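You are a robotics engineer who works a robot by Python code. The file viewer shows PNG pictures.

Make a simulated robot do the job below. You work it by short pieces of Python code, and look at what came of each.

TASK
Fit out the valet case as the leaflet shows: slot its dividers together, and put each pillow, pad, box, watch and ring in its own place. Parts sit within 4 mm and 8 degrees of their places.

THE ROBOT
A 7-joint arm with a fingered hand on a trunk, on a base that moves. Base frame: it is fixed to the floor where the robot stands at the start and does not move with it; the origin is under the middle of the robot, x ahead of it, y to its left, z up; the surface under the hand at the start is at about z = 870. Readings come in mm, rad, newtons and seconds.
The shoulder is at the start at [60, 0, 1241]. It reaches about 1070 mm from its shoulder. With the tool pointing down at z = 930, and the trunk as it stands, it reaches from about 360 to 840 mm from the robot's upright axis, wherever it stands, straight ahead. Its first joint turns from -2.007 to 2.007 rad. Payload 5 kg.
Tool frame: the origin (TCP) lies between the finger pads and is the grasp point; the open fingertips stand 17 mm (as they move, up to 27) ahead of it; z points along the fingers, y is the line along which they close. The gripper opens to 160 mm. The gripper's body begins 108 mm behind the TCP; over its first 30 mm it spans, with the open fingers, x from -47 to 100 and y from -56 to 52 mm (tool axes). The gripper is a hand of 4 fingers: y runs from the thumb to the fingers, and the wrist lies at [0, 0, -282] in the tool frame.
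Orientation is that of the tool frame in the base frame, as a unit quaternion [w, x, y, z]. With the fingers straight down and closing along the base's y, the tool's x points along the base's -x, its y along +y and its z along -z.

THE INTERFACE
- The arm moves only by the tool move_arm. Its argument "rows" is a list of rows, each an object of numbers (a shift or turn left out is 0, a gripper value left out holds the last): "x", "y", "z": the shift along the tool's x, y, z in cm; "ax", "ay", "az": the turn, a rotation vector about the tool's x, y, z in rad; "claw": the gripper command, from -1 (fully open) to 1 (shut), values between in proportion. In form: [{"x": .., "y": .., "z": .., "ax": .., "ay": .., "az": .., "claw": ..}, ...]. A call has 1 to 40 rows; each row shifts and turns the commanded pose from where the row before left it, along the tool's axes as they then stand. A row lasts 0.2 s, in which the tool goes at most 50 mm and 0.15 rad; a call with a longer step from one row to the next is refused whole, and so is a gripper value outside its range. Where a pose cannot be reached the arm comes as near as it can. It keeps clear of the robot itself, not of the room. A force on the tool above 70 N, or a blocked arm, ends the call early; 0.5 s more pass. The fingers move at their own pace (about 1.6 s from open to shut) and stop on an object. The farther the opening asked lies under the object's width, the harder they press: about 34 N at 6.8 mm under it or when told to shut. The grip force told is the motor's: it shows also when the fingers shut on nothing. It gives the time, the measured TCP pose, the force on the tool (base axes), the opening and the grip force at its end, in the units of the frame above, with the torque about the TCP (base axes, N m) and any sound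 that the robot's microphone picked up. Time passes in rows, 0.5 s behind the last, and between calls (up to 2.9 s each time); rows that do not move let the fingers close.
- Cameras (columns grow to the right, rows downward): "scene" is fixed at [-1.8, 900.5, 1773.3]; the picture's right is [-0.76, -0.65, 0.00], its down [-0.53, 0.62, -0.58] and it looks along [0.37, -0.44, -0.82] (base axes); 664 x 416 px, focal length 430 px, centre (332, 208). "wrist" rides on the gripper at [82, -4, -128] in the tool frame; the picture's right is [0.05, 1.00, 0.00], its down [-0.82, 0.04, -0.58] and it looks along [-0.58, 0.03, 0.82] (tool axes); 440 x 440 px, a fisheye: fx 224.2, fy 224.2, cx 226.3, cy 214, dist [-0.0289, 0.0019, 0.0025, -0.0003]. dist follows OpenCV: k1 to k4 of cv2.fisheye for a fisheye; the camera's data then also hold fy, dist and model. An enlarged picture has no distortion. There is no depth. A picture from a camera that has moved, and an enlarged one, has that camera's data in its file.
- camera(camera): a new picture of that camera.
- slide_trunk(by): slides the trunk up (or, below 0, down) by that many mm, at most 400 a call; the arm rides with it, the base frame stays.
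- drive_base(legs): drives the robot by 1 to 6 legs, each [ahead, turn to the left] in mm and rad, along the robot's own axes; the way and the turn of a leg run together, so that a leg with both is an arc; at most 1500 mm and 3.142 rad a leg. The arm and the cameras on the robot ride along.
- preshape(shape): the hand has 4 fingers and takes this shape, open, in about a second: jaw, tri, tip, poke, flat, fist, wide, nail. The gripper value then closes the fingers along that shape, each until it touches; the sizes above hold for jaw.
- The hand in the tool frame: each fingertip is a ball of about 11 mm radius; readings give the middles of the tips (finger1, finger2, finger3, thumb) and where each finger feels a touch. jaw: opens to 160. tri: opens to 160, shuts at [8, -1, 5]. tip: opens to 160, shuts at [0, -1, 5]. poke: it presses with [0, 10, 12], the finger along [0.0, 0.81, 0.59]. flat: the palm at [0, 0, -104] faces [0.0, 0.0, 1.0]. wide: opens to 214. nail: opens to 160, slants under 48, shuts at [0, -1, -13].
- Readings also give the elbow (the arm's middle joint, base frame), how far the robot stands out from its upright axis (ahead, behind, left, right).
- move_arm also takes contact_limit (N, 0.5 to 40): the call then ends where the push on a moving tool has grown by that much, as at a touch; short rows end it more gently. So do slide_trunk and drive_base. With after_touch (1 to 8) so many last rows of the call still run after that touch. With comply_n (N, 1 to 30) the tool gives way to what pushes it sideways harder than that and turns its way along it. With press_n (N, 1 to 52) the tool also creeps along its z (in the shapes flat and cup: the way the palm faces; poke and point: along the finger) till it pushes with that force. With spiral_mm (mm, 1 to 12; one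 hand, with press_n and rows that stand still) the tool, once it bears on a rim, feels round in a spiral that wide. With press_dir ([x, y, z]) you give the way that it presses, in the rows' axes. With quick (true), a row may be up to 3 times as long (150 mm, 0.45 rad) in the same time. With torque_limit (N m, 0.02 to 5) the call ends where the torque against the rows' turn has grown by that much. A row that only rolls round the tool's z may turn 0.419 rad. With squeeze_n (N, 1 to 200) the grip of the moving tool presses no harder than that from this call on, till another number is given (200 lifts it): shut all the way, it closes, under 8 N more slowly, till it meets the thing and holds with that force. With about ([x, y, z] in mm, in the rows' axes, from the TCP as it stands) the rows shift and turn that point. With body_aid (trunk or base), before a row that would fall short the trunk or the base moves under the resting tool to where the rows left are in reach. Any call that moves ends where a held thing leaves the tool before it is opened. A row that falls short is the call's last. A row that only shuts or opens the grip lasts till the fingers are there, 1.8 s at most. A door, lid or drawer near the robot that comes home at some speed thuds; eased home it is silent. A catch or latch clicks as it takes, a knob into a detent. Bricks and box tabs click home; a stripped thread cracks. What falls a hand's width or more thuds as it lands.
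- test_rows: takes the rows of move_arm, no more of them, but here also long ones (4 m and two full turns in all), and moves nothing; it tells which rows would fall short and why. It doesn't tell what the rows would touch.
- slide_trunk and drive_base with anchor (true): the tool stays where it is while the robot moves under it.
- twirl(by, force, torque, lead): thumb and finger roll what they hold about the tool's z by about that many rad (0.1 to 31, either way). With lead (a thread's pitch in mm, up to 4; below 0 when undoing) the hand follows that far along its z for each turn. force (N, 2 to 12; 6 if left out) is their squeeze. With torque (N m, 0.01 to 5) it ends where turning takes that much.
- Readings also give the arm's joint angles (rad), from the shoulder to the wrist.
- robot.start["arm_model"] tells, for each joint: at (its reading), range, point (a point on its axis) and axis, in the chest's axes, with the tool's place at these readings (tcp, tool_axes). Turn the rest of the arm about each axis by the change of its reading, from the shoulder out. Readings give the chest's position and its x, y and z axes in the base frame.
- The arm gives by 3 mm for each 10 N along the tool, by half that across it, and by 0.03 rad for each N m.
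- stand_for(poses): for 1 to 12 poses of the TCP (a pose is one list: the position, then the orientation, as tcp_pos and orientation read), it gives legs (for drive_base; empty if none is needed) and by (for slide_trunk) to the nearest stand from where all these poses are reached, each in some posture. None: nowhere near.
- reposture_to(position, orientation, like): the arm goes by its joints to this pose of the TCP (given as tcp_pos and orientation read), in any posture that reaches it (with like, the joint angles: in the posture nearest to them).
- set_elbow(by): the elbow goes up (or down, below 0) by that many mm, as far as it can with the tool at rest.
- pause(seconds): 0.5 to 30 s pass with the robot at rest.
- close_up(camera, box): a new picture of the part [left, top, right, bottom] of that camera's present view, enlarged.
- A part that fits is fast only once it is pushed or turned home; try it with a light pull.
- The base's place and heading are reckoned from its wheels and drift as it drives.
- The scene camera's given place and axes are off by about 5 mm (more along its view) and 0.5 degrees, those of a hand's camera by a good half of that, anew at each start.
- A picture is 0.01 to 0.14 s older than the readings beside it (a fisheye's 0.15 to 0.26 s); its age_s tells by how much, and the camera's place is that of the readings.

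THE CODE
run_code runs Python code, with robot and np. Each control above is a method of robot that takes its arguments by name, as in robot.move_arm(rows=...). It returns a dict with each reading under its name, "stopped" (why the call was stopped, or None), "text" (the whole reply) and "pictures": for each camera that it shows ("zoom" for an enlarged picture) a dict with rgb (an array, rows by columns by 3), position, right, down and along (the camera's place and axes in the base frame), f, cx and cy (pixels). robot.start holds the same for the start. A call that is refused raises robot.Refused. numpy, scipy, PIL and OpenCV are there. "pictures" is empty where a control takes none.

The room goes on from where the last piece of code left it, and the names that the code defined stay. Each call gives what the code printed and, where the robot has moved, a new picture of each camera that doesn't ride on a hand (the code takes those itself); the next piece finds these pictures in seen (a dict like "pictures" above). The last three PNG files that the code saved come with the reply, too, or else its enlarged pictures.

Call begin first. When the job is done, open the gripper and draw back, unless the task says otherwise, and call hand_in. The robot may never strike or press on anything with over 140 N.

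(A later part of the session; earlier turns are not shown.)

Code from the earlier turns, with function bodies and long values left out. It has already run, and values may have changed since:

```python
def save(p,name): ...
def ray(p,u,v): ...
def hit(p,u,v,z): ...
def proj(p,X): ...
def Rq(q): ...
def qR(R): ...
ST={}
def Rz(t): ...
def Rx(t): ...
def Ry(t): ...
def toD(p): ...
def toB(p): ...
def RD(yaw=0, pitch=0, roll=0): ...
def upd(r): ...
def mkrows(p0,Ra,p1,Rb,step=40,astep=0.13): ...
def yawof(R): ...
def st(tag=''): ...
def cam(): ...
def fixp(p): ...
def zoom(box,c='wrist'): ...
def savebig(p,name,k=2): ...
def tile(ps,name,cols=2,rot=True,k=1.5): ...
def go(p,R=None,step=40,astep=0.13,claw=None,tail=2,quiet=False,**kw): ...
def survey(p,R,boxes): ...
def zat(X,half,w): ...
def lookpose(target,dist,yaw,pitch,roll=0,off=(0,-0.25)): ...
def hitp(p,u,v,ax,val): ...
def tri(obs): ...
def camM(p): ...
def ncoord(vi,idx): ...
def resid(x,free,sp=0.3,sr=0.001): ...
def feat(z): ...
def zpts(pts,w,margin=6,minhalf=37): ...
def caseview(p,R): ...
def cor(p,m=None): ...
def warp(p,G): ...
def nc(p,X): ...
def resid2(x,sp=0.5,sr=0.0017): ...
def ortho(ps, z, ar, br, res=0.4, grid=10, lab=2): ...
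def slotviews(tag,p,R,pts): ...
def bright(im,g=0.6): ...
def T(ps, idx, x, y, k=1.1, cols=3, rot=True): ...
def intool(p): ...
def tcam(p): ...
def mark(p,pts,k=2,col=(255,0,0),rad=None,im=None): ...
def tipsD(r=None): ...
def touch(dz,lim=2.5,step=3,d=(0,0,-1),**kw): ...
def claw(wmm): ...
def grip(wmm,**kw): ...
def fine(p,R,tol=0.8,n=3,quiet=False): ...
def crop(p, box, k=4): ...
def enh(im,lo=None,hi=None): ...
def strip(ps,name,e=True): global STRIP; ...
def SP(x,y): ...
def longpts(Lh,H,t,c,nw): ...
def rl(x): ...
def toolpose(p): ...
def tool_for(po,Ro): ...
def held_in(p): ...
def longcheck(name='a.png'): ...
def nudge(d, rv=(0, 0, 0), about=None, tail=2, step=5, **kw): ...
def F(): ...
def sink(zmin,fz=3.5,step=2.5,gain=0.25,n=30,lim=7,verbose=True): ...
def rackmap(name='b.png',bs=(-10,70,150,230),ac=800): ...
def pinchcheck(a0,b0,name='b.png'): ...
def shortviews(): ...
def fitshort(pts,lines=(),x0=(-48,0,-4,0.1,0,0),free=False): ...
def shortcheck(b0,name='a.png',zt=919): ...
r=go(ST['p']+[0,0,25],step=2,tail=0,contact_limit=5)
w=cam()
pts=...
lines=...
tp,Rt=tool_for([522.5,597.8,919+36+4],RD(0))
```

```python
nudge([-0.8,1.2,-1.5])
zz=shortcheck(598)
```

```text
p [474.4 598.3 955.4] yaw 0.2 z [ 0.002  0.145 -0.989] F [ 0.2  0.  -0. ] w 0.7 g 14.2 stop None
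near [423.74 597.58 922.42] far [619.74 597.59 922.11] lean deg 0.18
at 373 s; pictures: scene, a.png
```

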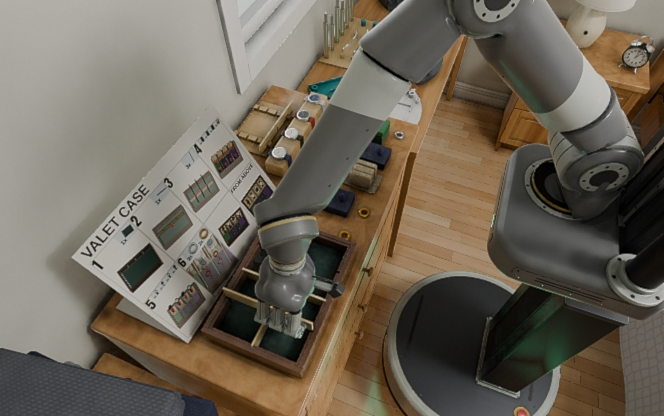

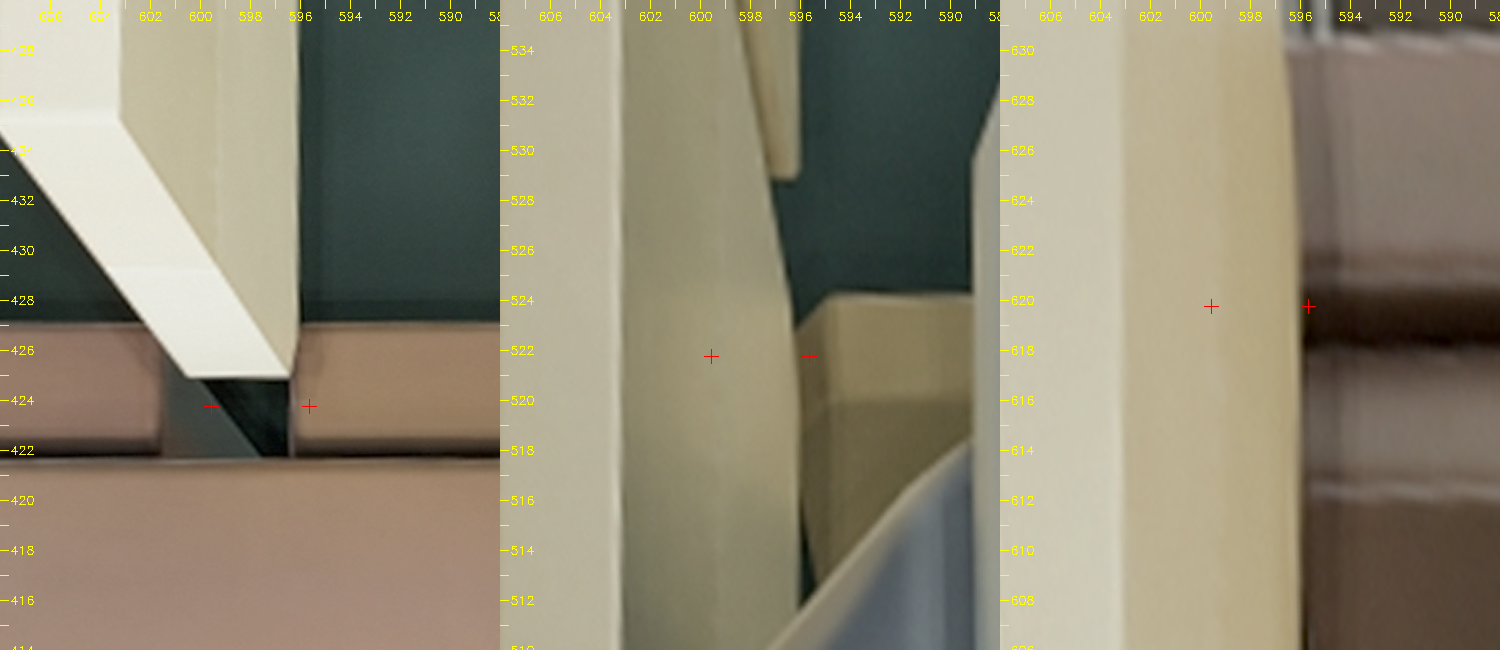

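```python
nudge([-0.4,1.0,-0.5])
zz=shortcheck(598)
```

```text
p [473.7 599.6 954.8] yaw 0.2 z [ 0.002  0.145 -0.989] F [-0.2  0.4 -0.1] w 0.7 g 13.8 stop None
near [422.86 599.56 922.59] far [618.86 599.51 922.35] lean deg 0.07
at 374 s; pictures: scene, a.png
```

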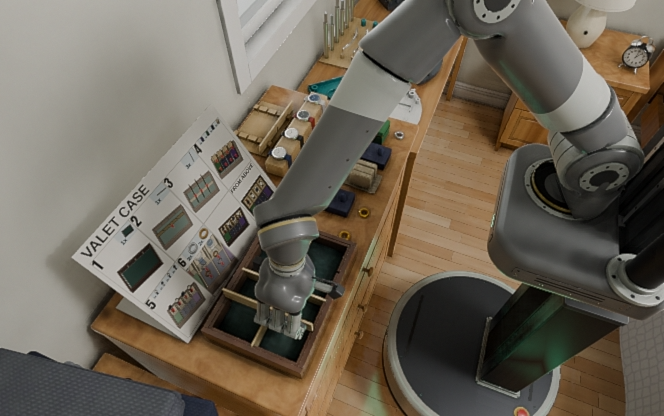

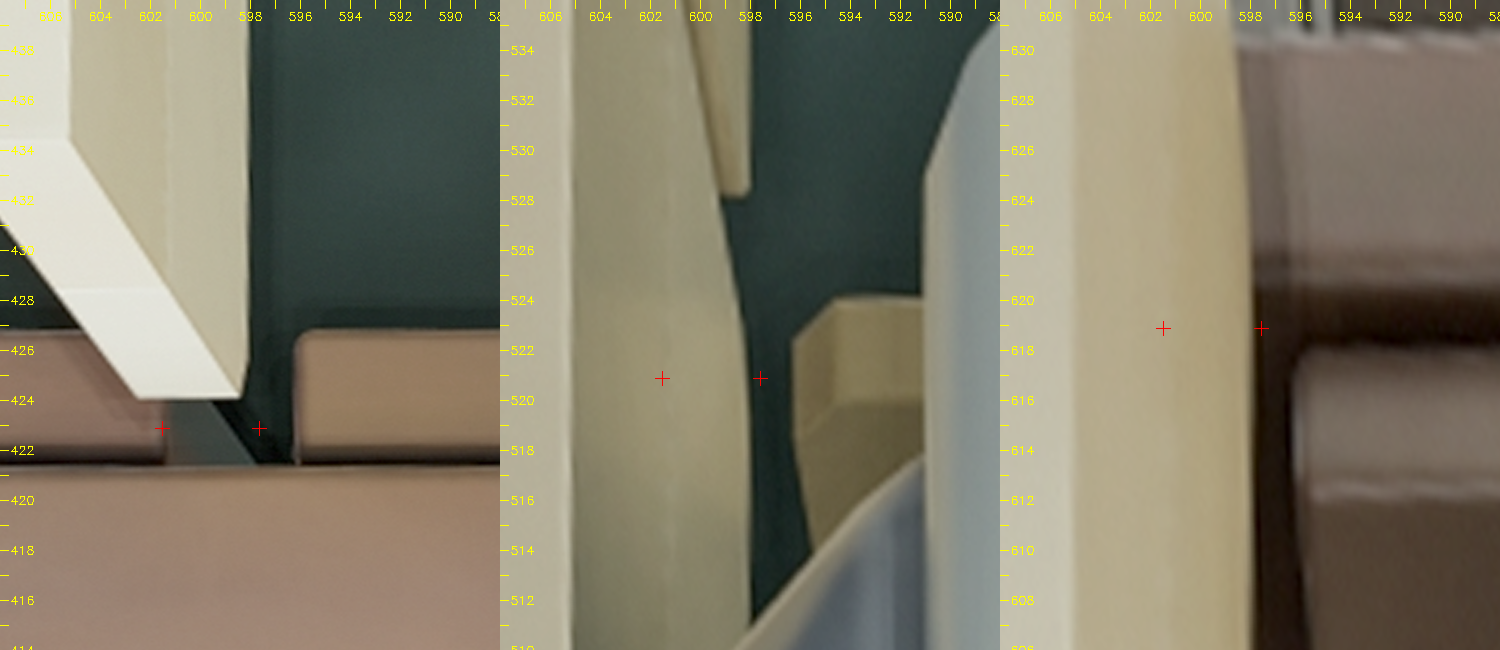

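```python
nudge([0,-0.7,-1.5])
r=sink(912,fz=2.0,step=2.0,n=26,lim=5)
cs=shortviews()
```

```text
p [475.4 598.  952. ] yaw 0.2 z [ 0.002  0.145 -0.989] F [ 0.1 -0.4 -0.1] w 0.7 g 13.9 stop None
[473.8 597.6 949.3] [ 0.   0.2 -0.2] [-0.04  0.02  0.  ] 0.7 
[473.7 599.  948.4] [ 0.4 -0.1  0.2] [0.02 0.02 0.01] 0.7 
[472.3 598.9 945.3] [-0.2 -0.2 -0. ] [-0.01 -0.01 -0.02] 0.7 
[472.6 599.2 942.6] [ 0.4  0.1 -0.2] [ 0.01 -0.    0.01] 0.7 
[473.7 598.5 942. ] [ 0.4  0.1 -0.1] [ 0.01  0.05 -0.01] 0.7 
[473.1 598.  940.8] [-0.2  0.1  0. ] [-0.02  0.02  0.03] 0.7 
[473.2 599.  937.9] [ 0.  -0.  -0.3] [-0.03  0.01  0.05] 0.7 
[472.8 598.4 935.5] [ 0.   0.4 -0.2] [-0.    0.03  0.04] 0.7 
[474.1 599.7 933.5] [ 0.3 -0.1 -0.3] [-0.03 -0.02  0.01] 0.7 
[473.9 598.7 933. ] [-0.1  0.1 -0.2] [-0.03  0.02  0.03] 0.7 
[473.9 598.3 929.1] [-0.1  0.2 -0.2] [-0.01  0.03  0.02] 0.7 
[473.8 598.8 928.4] [0.1 2.2 0.7] [0.05 0.03 0.06] 0.7 
[472.6 599.2 925. ] [ 0.   0.6 -0.2] [-0.    0.03  0.01] 0.7 
[474.2 598.8 923. ] [-0.  -0.1 -0.1] [ 0.02 -0.02  0.02] 0.7 
[472.8 598.6 921.9] [ 0.  -0.4 -0.4] [-0.01 -0.02 -0.02] 0.8 
[473.6 598.6 921.1] [ 0.3 -0.1 -0.6] [-0.01  0.03 -0.02] 0.9 
[471.7 597.8 918.7] [-0.  -0.  -0.2] [-0.03 -0.   -0.01] 0.9 
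[472.9 598.7 916.8] [-0.6  1.6  1.4] [ 0.    0.   -0.02] 0.9 
[473.  598.8 916.5] [-0.3  0.   5.1] [0.02 0.   0.04] 1.0
at 394 s; pictures: scene, a.png
```

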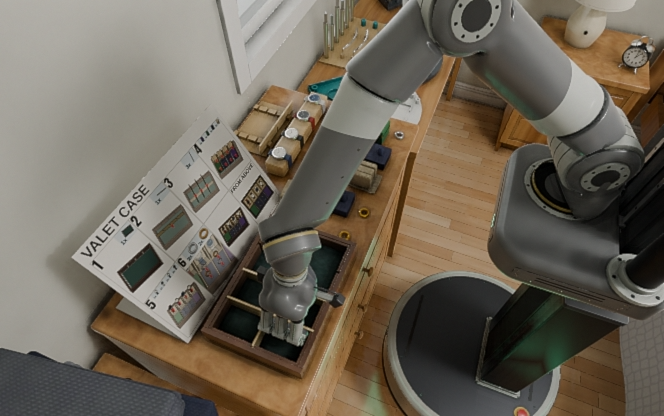

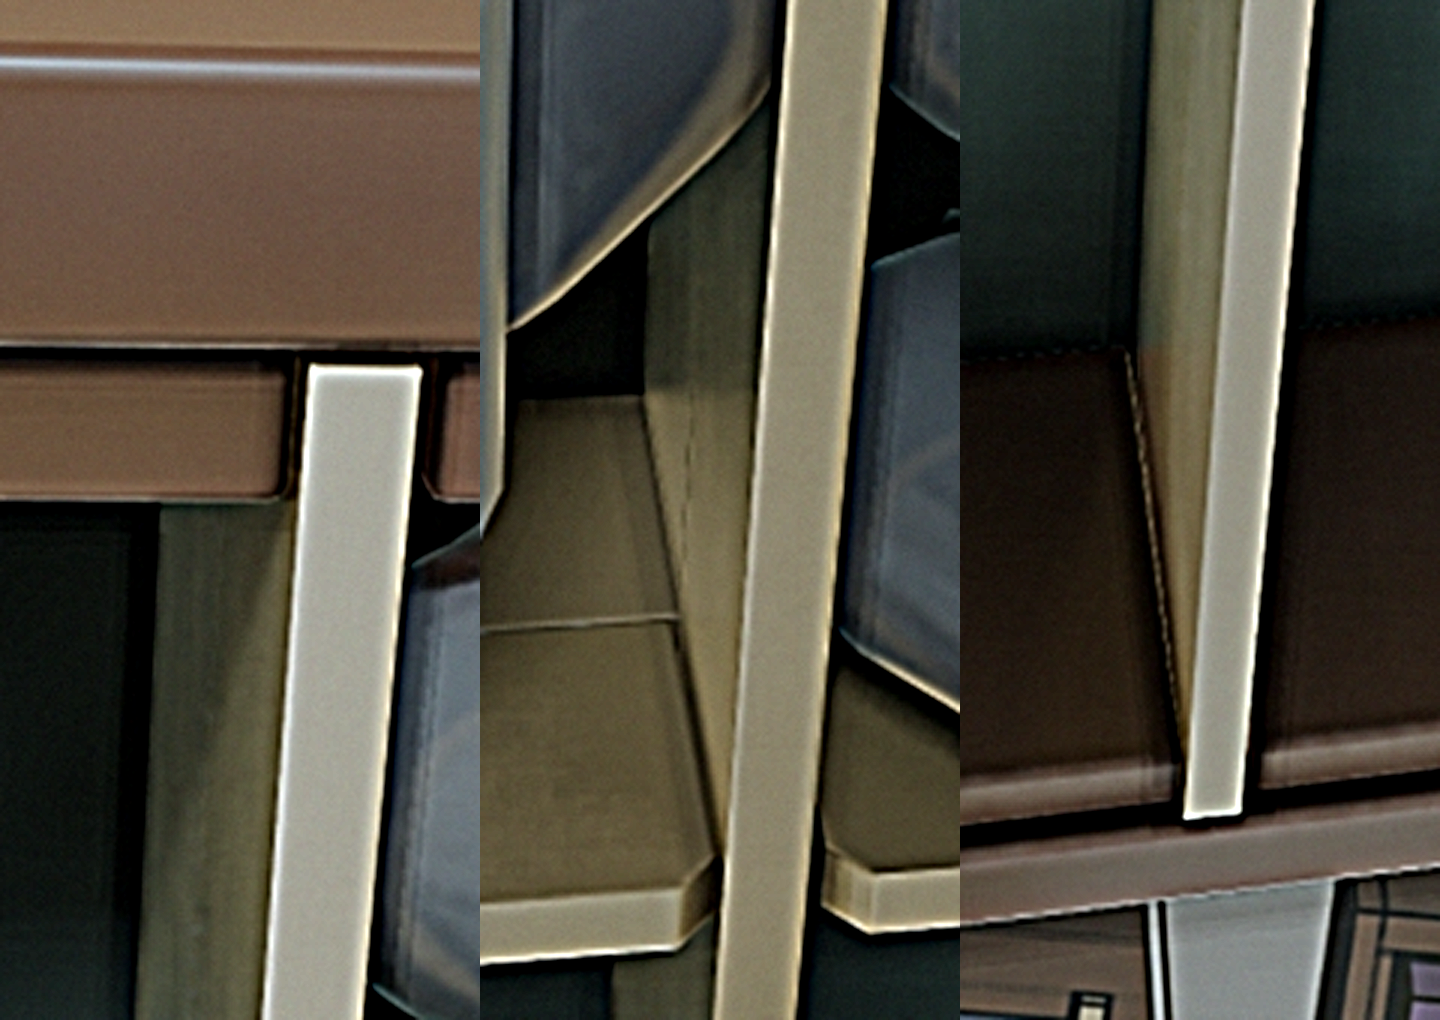

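```python
nudge([0,0,1.5]);grip(14);nudge([0,0,45],step=10)
go([560,380,1010],RD(-30),quiet=True)
go([700,150,1010],RD(-90),quiet=True);grip(20);grip(9)
Rg=RD(-90,0,-1)
go([770,132,965],Rg,quiet=True)
fine([771,132,940],Rg,tol=1.2)
pinchcheck(770,125)
w=cam();savebig(w,'a.png')
```

```text
p [473.  598.8 916.6] yaw 0.3 z [ 0.004  0.147 -0.989] F [-0.9  0.2  3.1] w 1.0 g 13.7 stop None
 p [472.4 599.1 961.1] yaw 0.3 z [ 0.004  0.147 -0.989] F [-0.1  0.1  0.3] w 14.4 g 0.0 stop None
 p [769.9 134.7 938.2] yaw -90.0 z [ 0.014  0.005 -1.   ] F [-0.   0.2  0.3] w 9.2 g 0.1 stop None
tool [768.1 132.9 939. ]
at 409 s; pictures: scene, b.png, a.png
```

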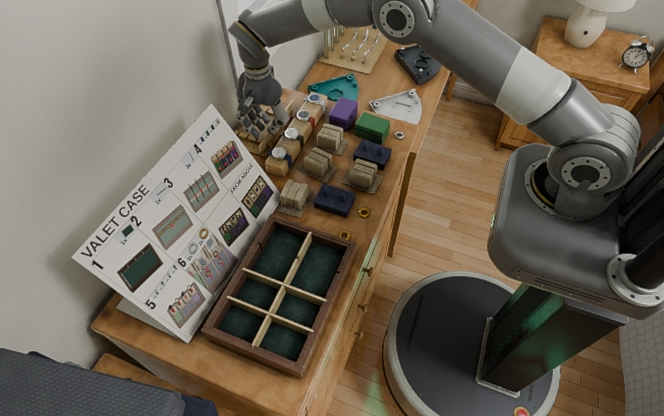

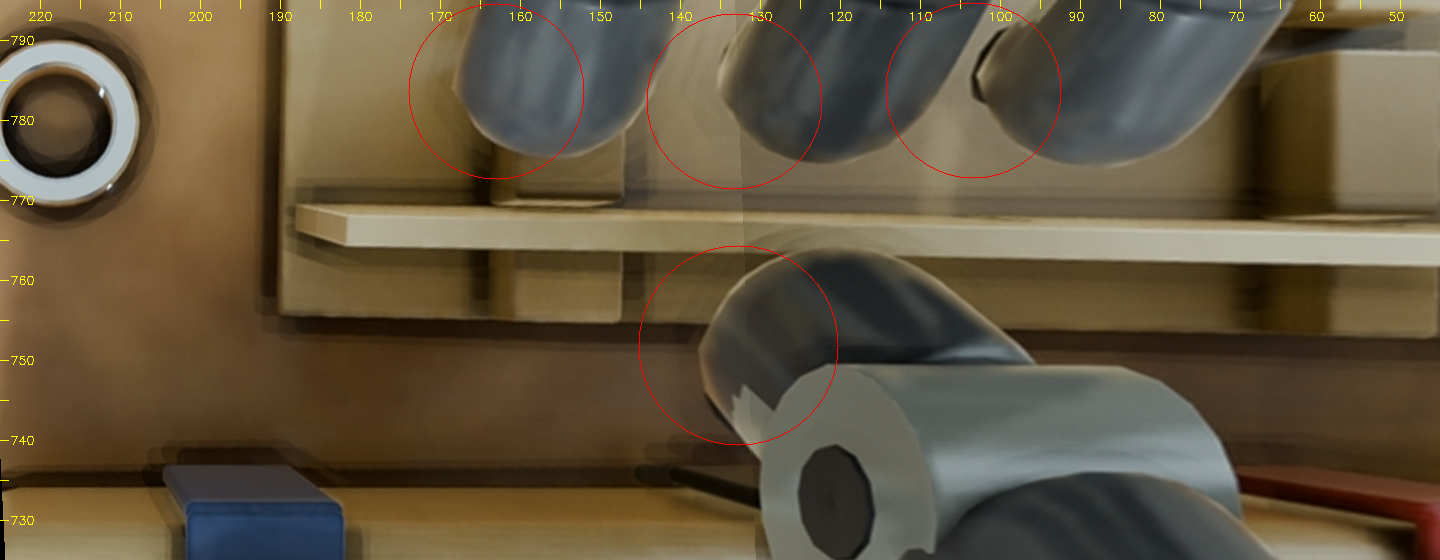

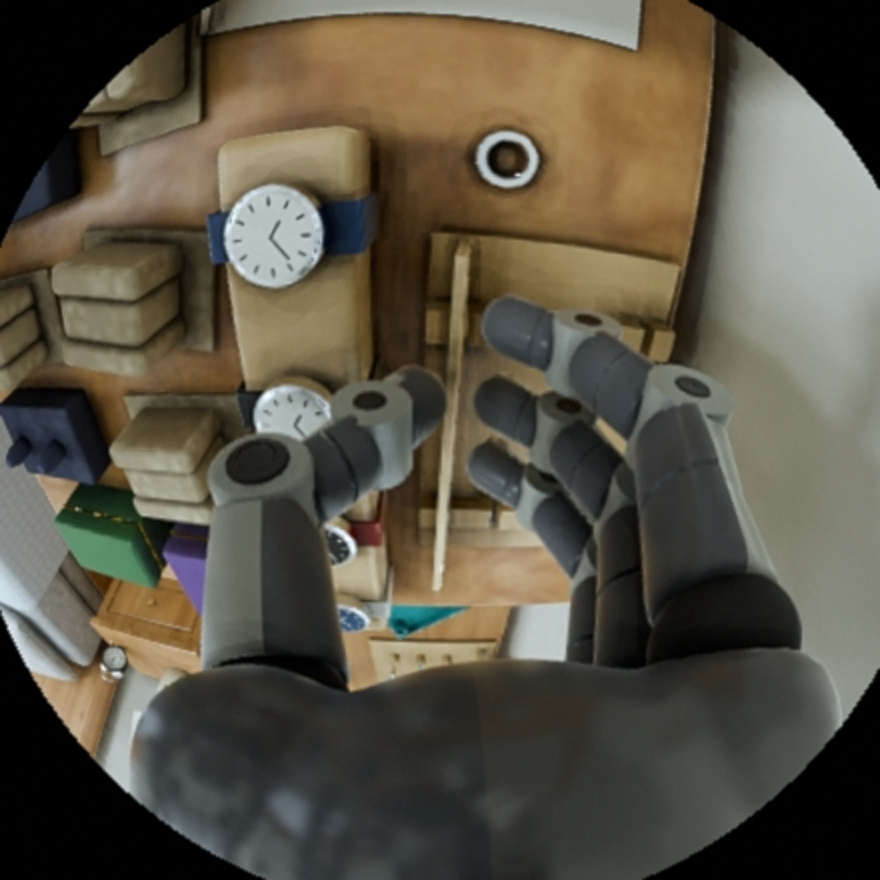

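```python
nudge([-1.5,0,0],rv=(0,0,-1),tail=1)
for d in([0,0,-15],[6,0,-5],[3,0,-5],[0,0,-4]):
    r=nudge(d,step=1.5,tail=0,contact_limit=2.5);print(r.get('touch'))
    if r['stopped']:break
w=cam();savebig(w,'a.png');savebig(zoom([150,120,290,260]),'b.png',1.5)
```

```text
p [767.7 132.7 938.2] yaw -91.1 z [ 0.018  0.003 -1.   ] F [0.8 0.7 0. ] w 9.2 g 0.0 stop None
 p [769.1 132.5 925.8] yaw -91.1 z [ 0.018  0.003 -1.   ] F [0.  1.  0.5] w 9.2 g 0.0 stop None
None
 p [774.3 133.8 919.5] yaw -91.1 z [ 0.018  0.003 -1.   ] F [-0.  -0.1  0. ] w 9.2 g 0.1 stop None
None
 p [776.7 133.1 913.6] yaw -91.1 z [ 0.017  0.004 -1.   ] F [ 0.3 -0.6 -0.6] w 9.2 g 0.0 stop None
None
 p [777.3 133.4 909.6] yaw -91.1 z [ 0.018  0.003 -1.   ] F [-0.5 -0.6  0.5] w 9.2 g 0.1 stop None
[None, None, None, [0.5, -6.5, 6.0]]
at 416 s; pictures: scene, a.png, b.png
```

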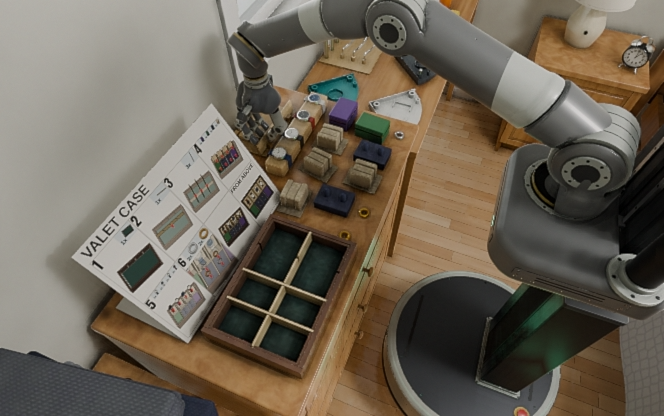

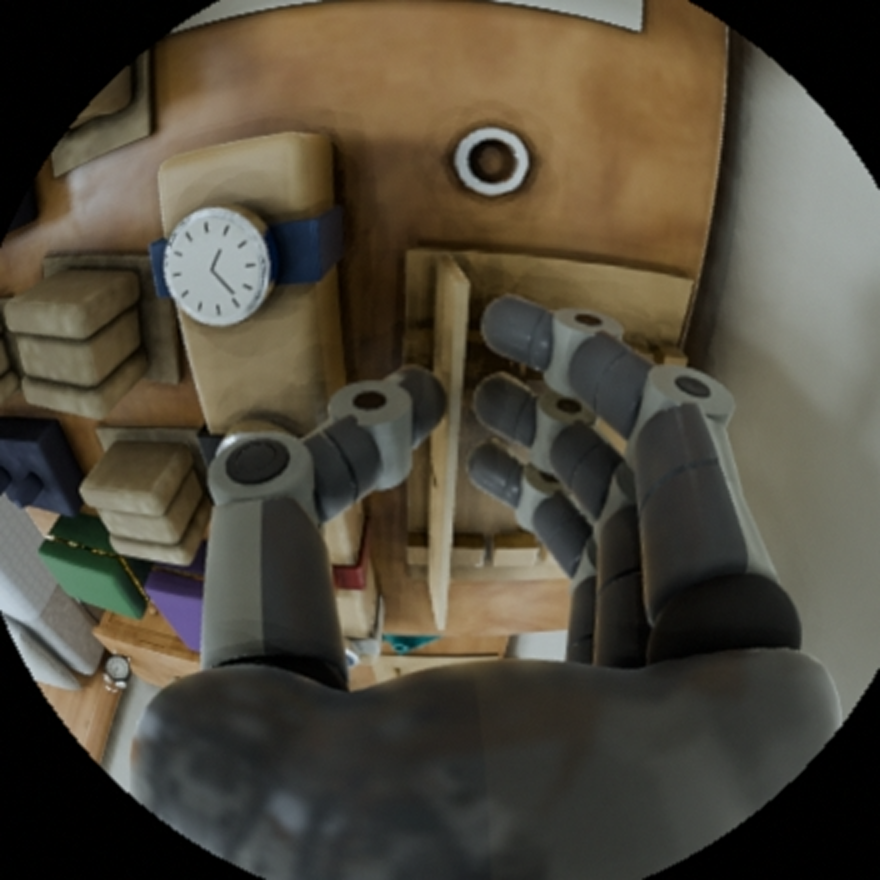

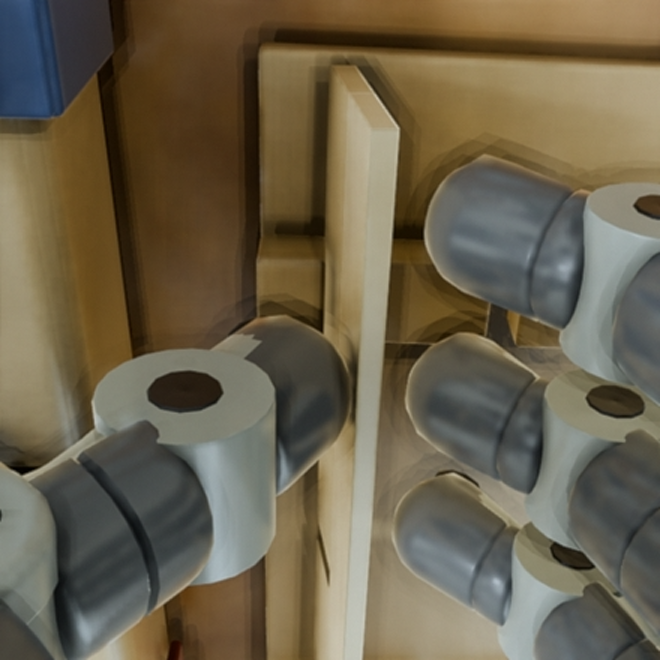

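```python
nudge([-2.2,-2,-0.5],tail=1)
r=upd(robot.move_arm(rows=[dict(claw=claw(1.0)),{},{}],squeeze_n=14));st();print(r.get('touch'))
r=go(ST['p']+[0,0,25],step=2,tail=0,contact_limit=5);print(r.get('touch'))
w=cam();savebig(w,'b.png')
```

```text
p [775.5 131.4 910.2] yaw -91.1 z [ 0.018  0.003 -1.   ] F [ 0.2 -0.6  0.2] w 9.0 g 0.0 stop None
 p [775.4 131.7 910.1] yaw -91.0 z [ 0.018  0.003 -1.   ] F [ 0.   0.2 -0. ] w 0.9 g 13.8 stop None
[[31.1, 2.0, 5.5], [0.5, 1.0, 5.5], [-29.8, 1.2, 4.7], [0.1, -3.4, 4.8]]
 p [774.6 131.5 934.6] yaw -91.1 z [ 0.018  0.003 -1.   ] F [0.1 0.6 0.2] w 0.6 g 14.1 stop None
[[31.3, 1.4, 5.1], [0.4, 0.8, 5.3], [-30.2, -0.5, 4.4], [0.7, -3.2, 5.3]]
at 421 s; pictures: scene, b.png
```

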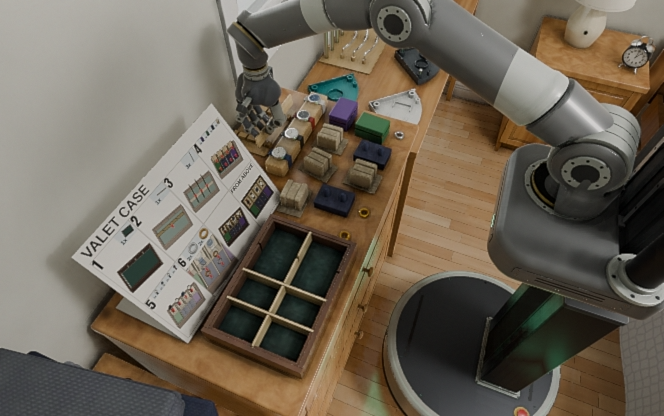

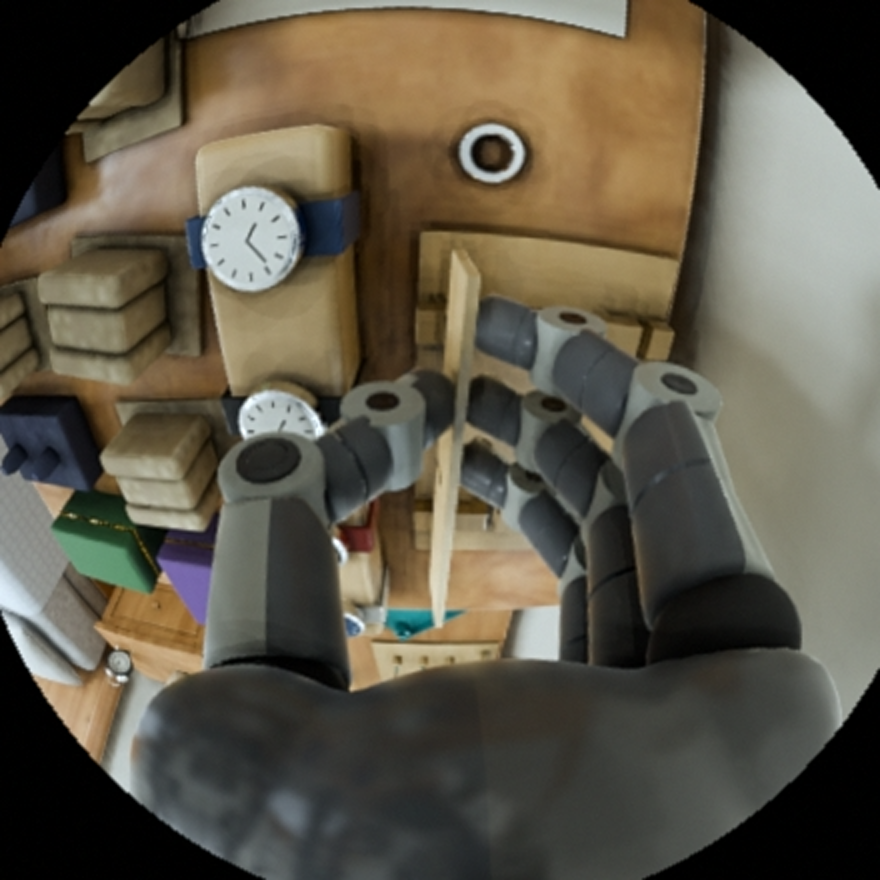

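```python
go(ST['p']+[0,0,28],step=6,tail=0,contact_limit=6)
go([770,130,1000],step=15)
go([620,170,1005],RD(-90,0,-5),step=25)
go([540,380,1005],RD(-45,0,-5),step=25,astep=0.08)
go([474,458.5,985],RD(0,0,-7),step=25,astep=0.08,tail=3)
cs=shortviews();print(ST['r'].get('touch'))
```

```text
p [774.4 130.2 963.9] yaw -91.1 z [ 0.018  0.003 -1.   ] F [ 0.5 -0.9  0.2] w 0.6 g 14.6 stop None
 p [769.3 131.5 999.5] yaw -91.1 z [ 0.018  0.003 -1.   ] F [0.  0.1 0.2] w 0.8 g 13.9 stop None
 p [ 622.2  168.3 1003.5] yaw -89.8 z [ 0.084  0.004 -0.996] F [-0.6  0.4 -0.8] w 0.7 g 14.0 stop None
 p [ 536.5  379.2 1002.8] yaw -45.4 z [ 0.069  0.056 -0.996] F [-0.1  0.4 -0.1] w 0.7 g 14.4 stop None
 p [476.2 460.3 988.7] yaw 0.2 z [-0.007  0.124 -0.992] F [ 0.1  0.4 -0.5] w 0.6 g 14.0 stop None
[[30.8, 1.3, 5.0], [0.5, 0.7, 5.3], [-30.6, -1.3, 5.3], [-0.3, -2.0, 5.0]]
at 431 s; pictures: scene, a.png
```

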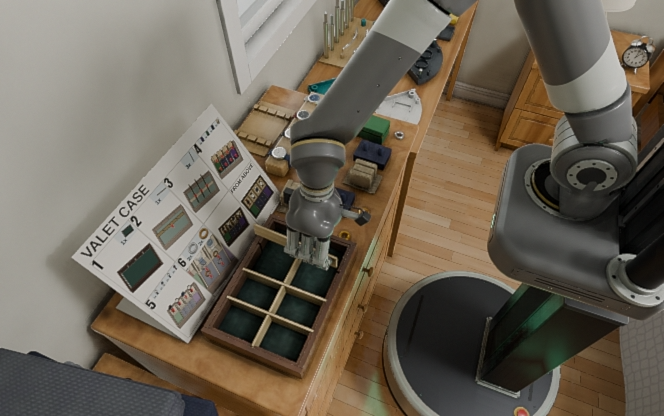

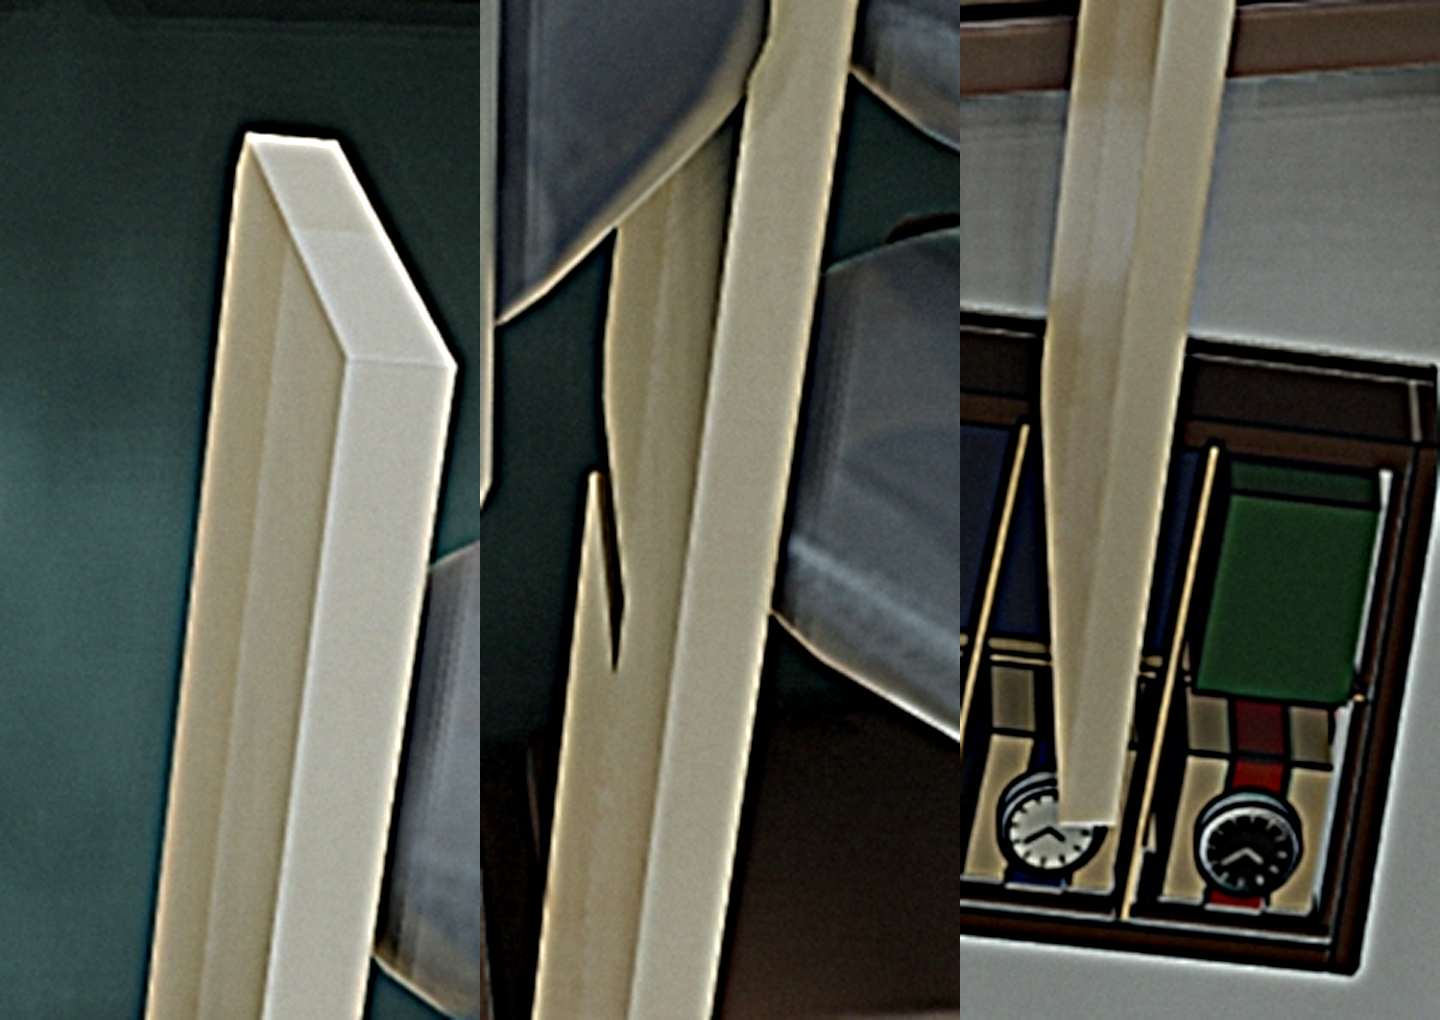

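```python
pts=[((348,358),'L,-h,0'),((456,367),'L,h,0'),((247,132),'L,-h,H-c'),((336,140),'L,h,H-c'),((291,229),'L,-h,H/2'),((237,168),'L-c,-h,H'),((605,350),'nw+c,-h,H'),((590,472),'-nw-c,-h,H'),((614,672),'-nw,-h,H/2'),((1060,823),'-L,-h,0'),((1115,825),'-L,h,0'),((1042,375),'-L,-h,H-c')]
lines=[((263,1015),'-h,0'),((366,1000),'h,0'),((855,5),'h,0'),((631,1015),'-h,0'),((714,1015),'h,0'),((147,1015),'-h,H'),((535,1015),'-h,H'),((1080,5),'-h,H')]
fs=fitshort(pts,lines)
tp,Rt=tool_for([522,458.8,919+36+4],RD(0));print(tp)
fine(tp,Rt,tol=1.2)
zz=shortcheck(459,'b.png')
cs=shortviews()
```

```text
[-47.99  -3.57  -2.59] [ 5.16 -0.31  3.26] []
[-0.  1.  0.  1. -0. -0.  1. -0. -2. -1.  0. -0. -1.  1.  2. -1.  2. -1.
 -0.  0.  1. -1. -0. 10. -1.  1. -4.  1.  2.  1.  2. -1.]
[473.862 459.846 956.879]
 p [473.6 459.2 956.8] yaw 3.1 z [-0.007  0.09  -0.996] F [-0.3 -0.3 -0. ] w 0.6 g 14.5 stop None
near [421.57 458.4  923.33] far [617.57 458.04 923.85] lean deg -0.13
at 433 s; pictures: scene, b.png, a.png
```

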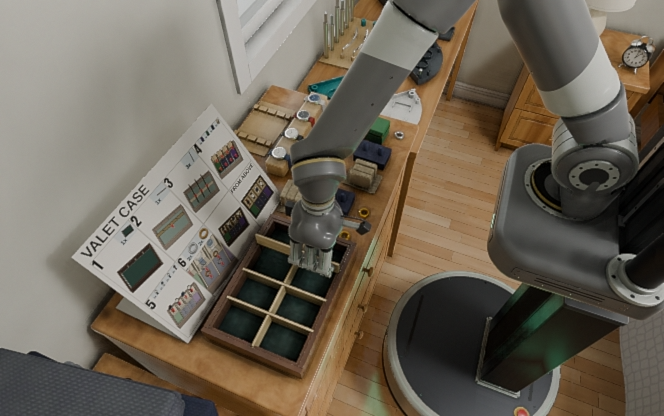

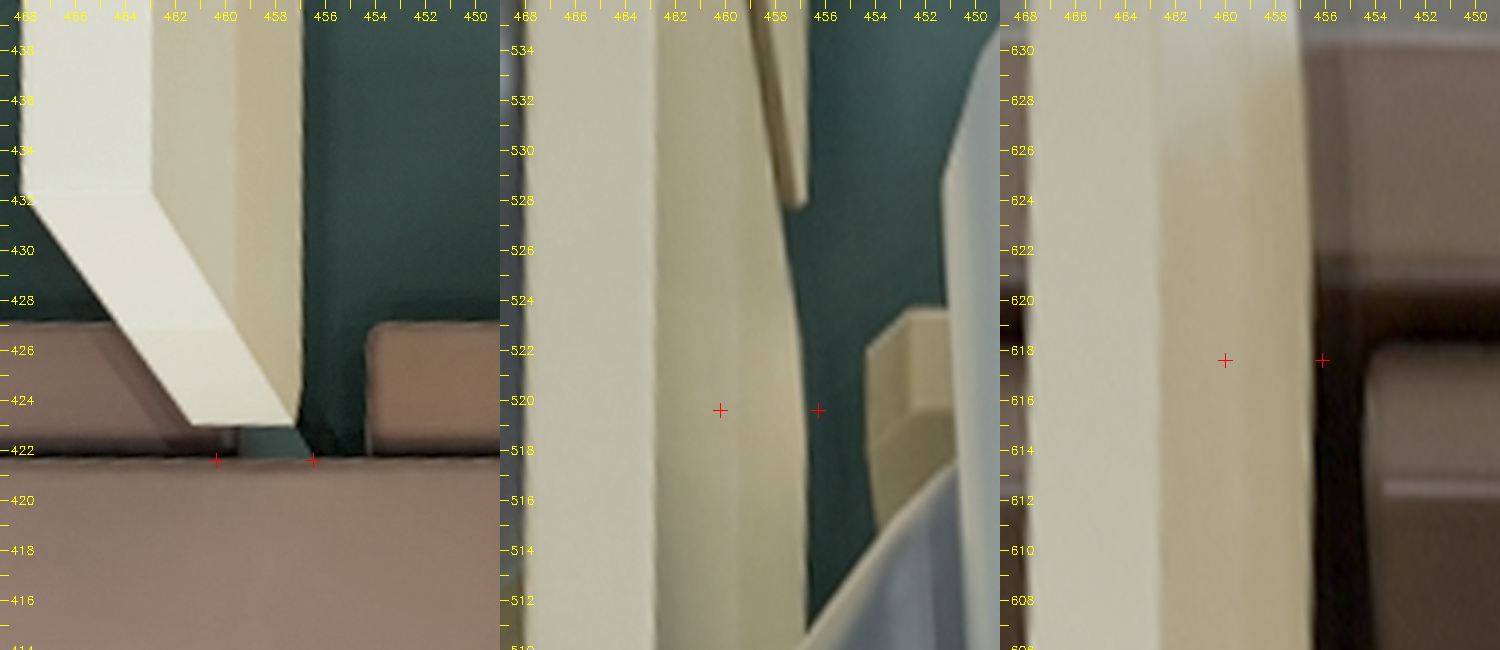

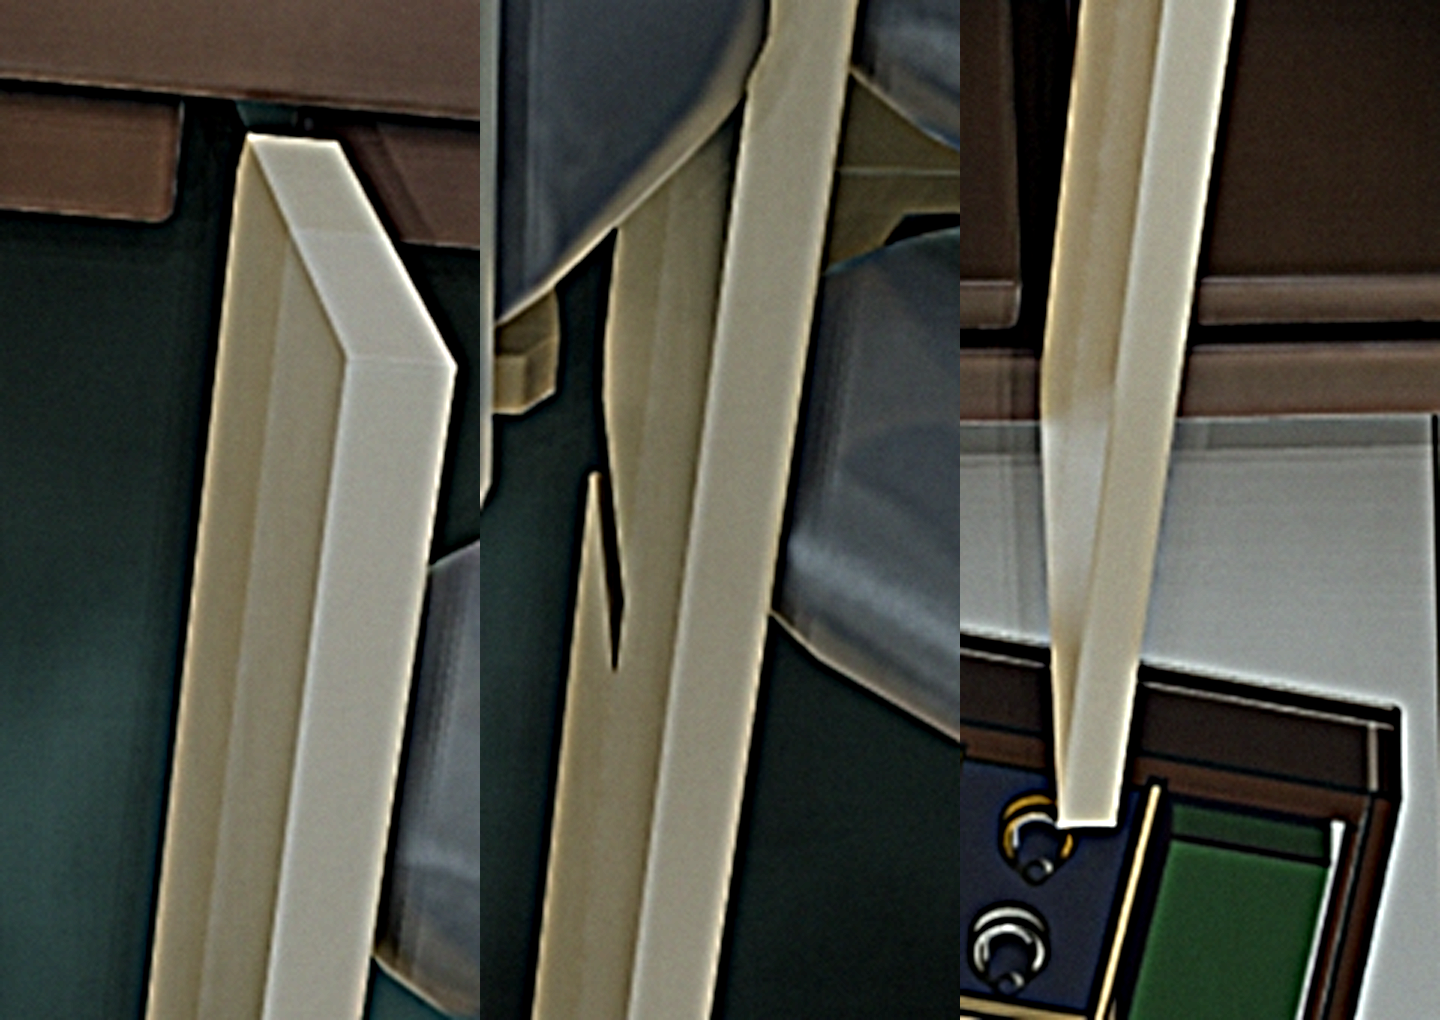

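```python
nudge([1.3,-1.3,-1.5])
zz=shortcheck(458)
```

```text
p [474.5 457.9 954.2] yaw 3.1 z [-0.007  0.09  -0.996] F [ 0.  -0.  -0.2] w 0.9 g 14.1 stop None
near [422.75 457.39 920.97] far [618.75 456.98 921.6 ] lean deg -0.07
at 434 s; pictures: scene, a.png
```

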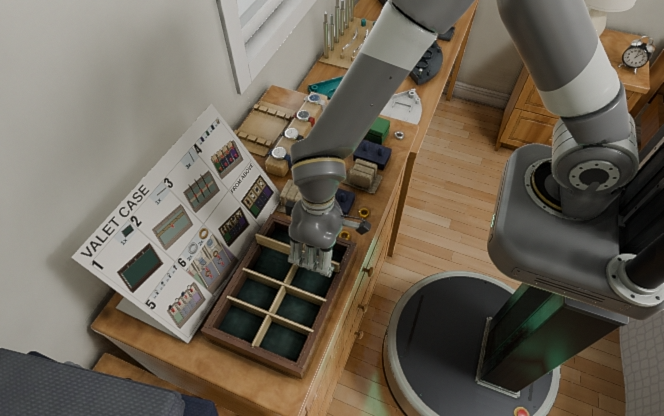

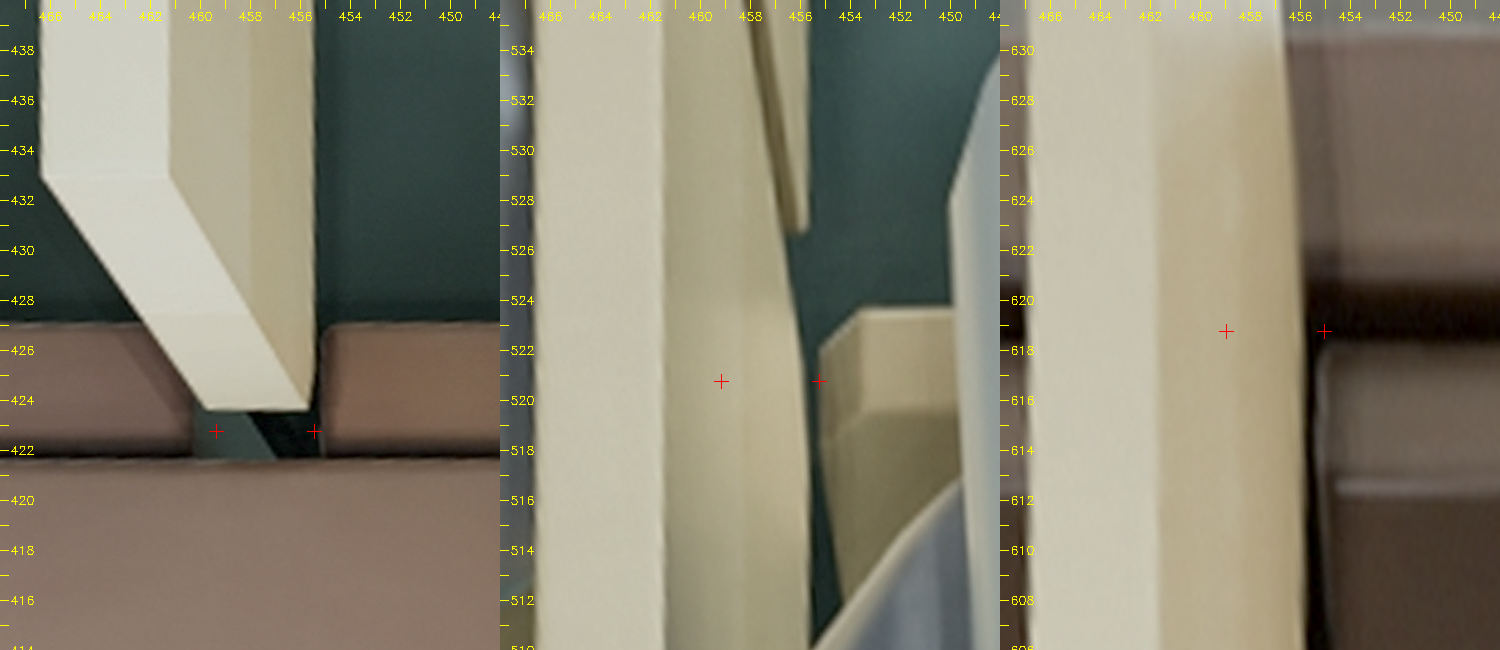

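```python
nudge([0.2,0.5,-1])
r=sink(912,fz=2.0,step=2.0,n=26,lim=5)
cs=shortviews()
```

```text
p [474.6 457.9 954. ] yaw 3.1 z [-0.007  0.09  -0.996] F [ 0.5  0.2 -0.2] w 0.9 g 14.0 stop None
[474.2 458.3 952.5] [ 0.2 -0.1 -0.5] [ 0.02 -0.01  0.02] 0.9 
[472.5 457.3 949.2] [-0.1  0.3 -0.4] [ 0.02  0.06 -0.01] 0.9 
[472.9 456.9 947.1] [0.2 0.5 0.1] [ 0.03 -0.01 -0.02] 0.6 
[472.7 457.1 945.9] [-0.4 -0.  -0.1] [-0.02  0.01  0.02] 0.6 
[474.8 459.  943.1] [ 0.2 -0.2 -0.3] [ 0.   -0.03  0.02] 0.6 
[472.6 458.5 940.7] [ 0.2  0.1 -0.2] [-0.01  0.06 -0.07] 0.6 
[471.9 458.1 939.4] [-0.2 -0.4 -0.5] [-0.02  0.03 -0.02] 0.6 
[472.5 458.2 937.4] [ 0.6 -0.1 -0.4] [ 0.01 -0.   -0.06] 0.6 
[472.9 459.3 937.2] [ 0.2 -0.1 -0.1] [-0.   -0.01 -0.03] 0.6 
[472.5 458.3 935.1] [ 0.1 -0.4 -0.5] [-0.01  0.   -0.08] 0.5 
[473.9 458.3 933.2] [-0.1 -0.1  0.2] [-0.01 -0.03 -0.06] 0.3 
[473.4 457.9 930.8] [ 0.1 -0.5 -0.2] [-0.   -0.01 -0.07] 0.3 
[471.4 458.4 929.5] [ 0.  -0.1 -0.5] [ 0.   -0.03 -0.08] 0.3 
[473.  458.  926.5] [-0.1 -0.6 -0.3] [-0.04  0.01 -0.07] 0.3 
[472.3 457.5 922.7] [ 0.  -0.3  0.1] [-0.04 -0.01 -0.05] 0.3 
[472.1 458.4 920.9] [-0.1 -0.  -0.1] [-0.03 -0.01 -0.06] 0.3 
[472.1 457.5 919.1] [-0.3  1.4  0.6] [-0.02  0.06 -0.1 ] 0.5 
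[472.4 458.1 918.6] [0.9 1.7 0.7] [ 0.02 -0.02 -0.1 ] 0.5 
[472.4 458.3 918.4] [-0.6 -0.7  6. ] [-0.02 -0.04 -0.04] 0.6 S
at 454 s; pictures: scene, a.png
```

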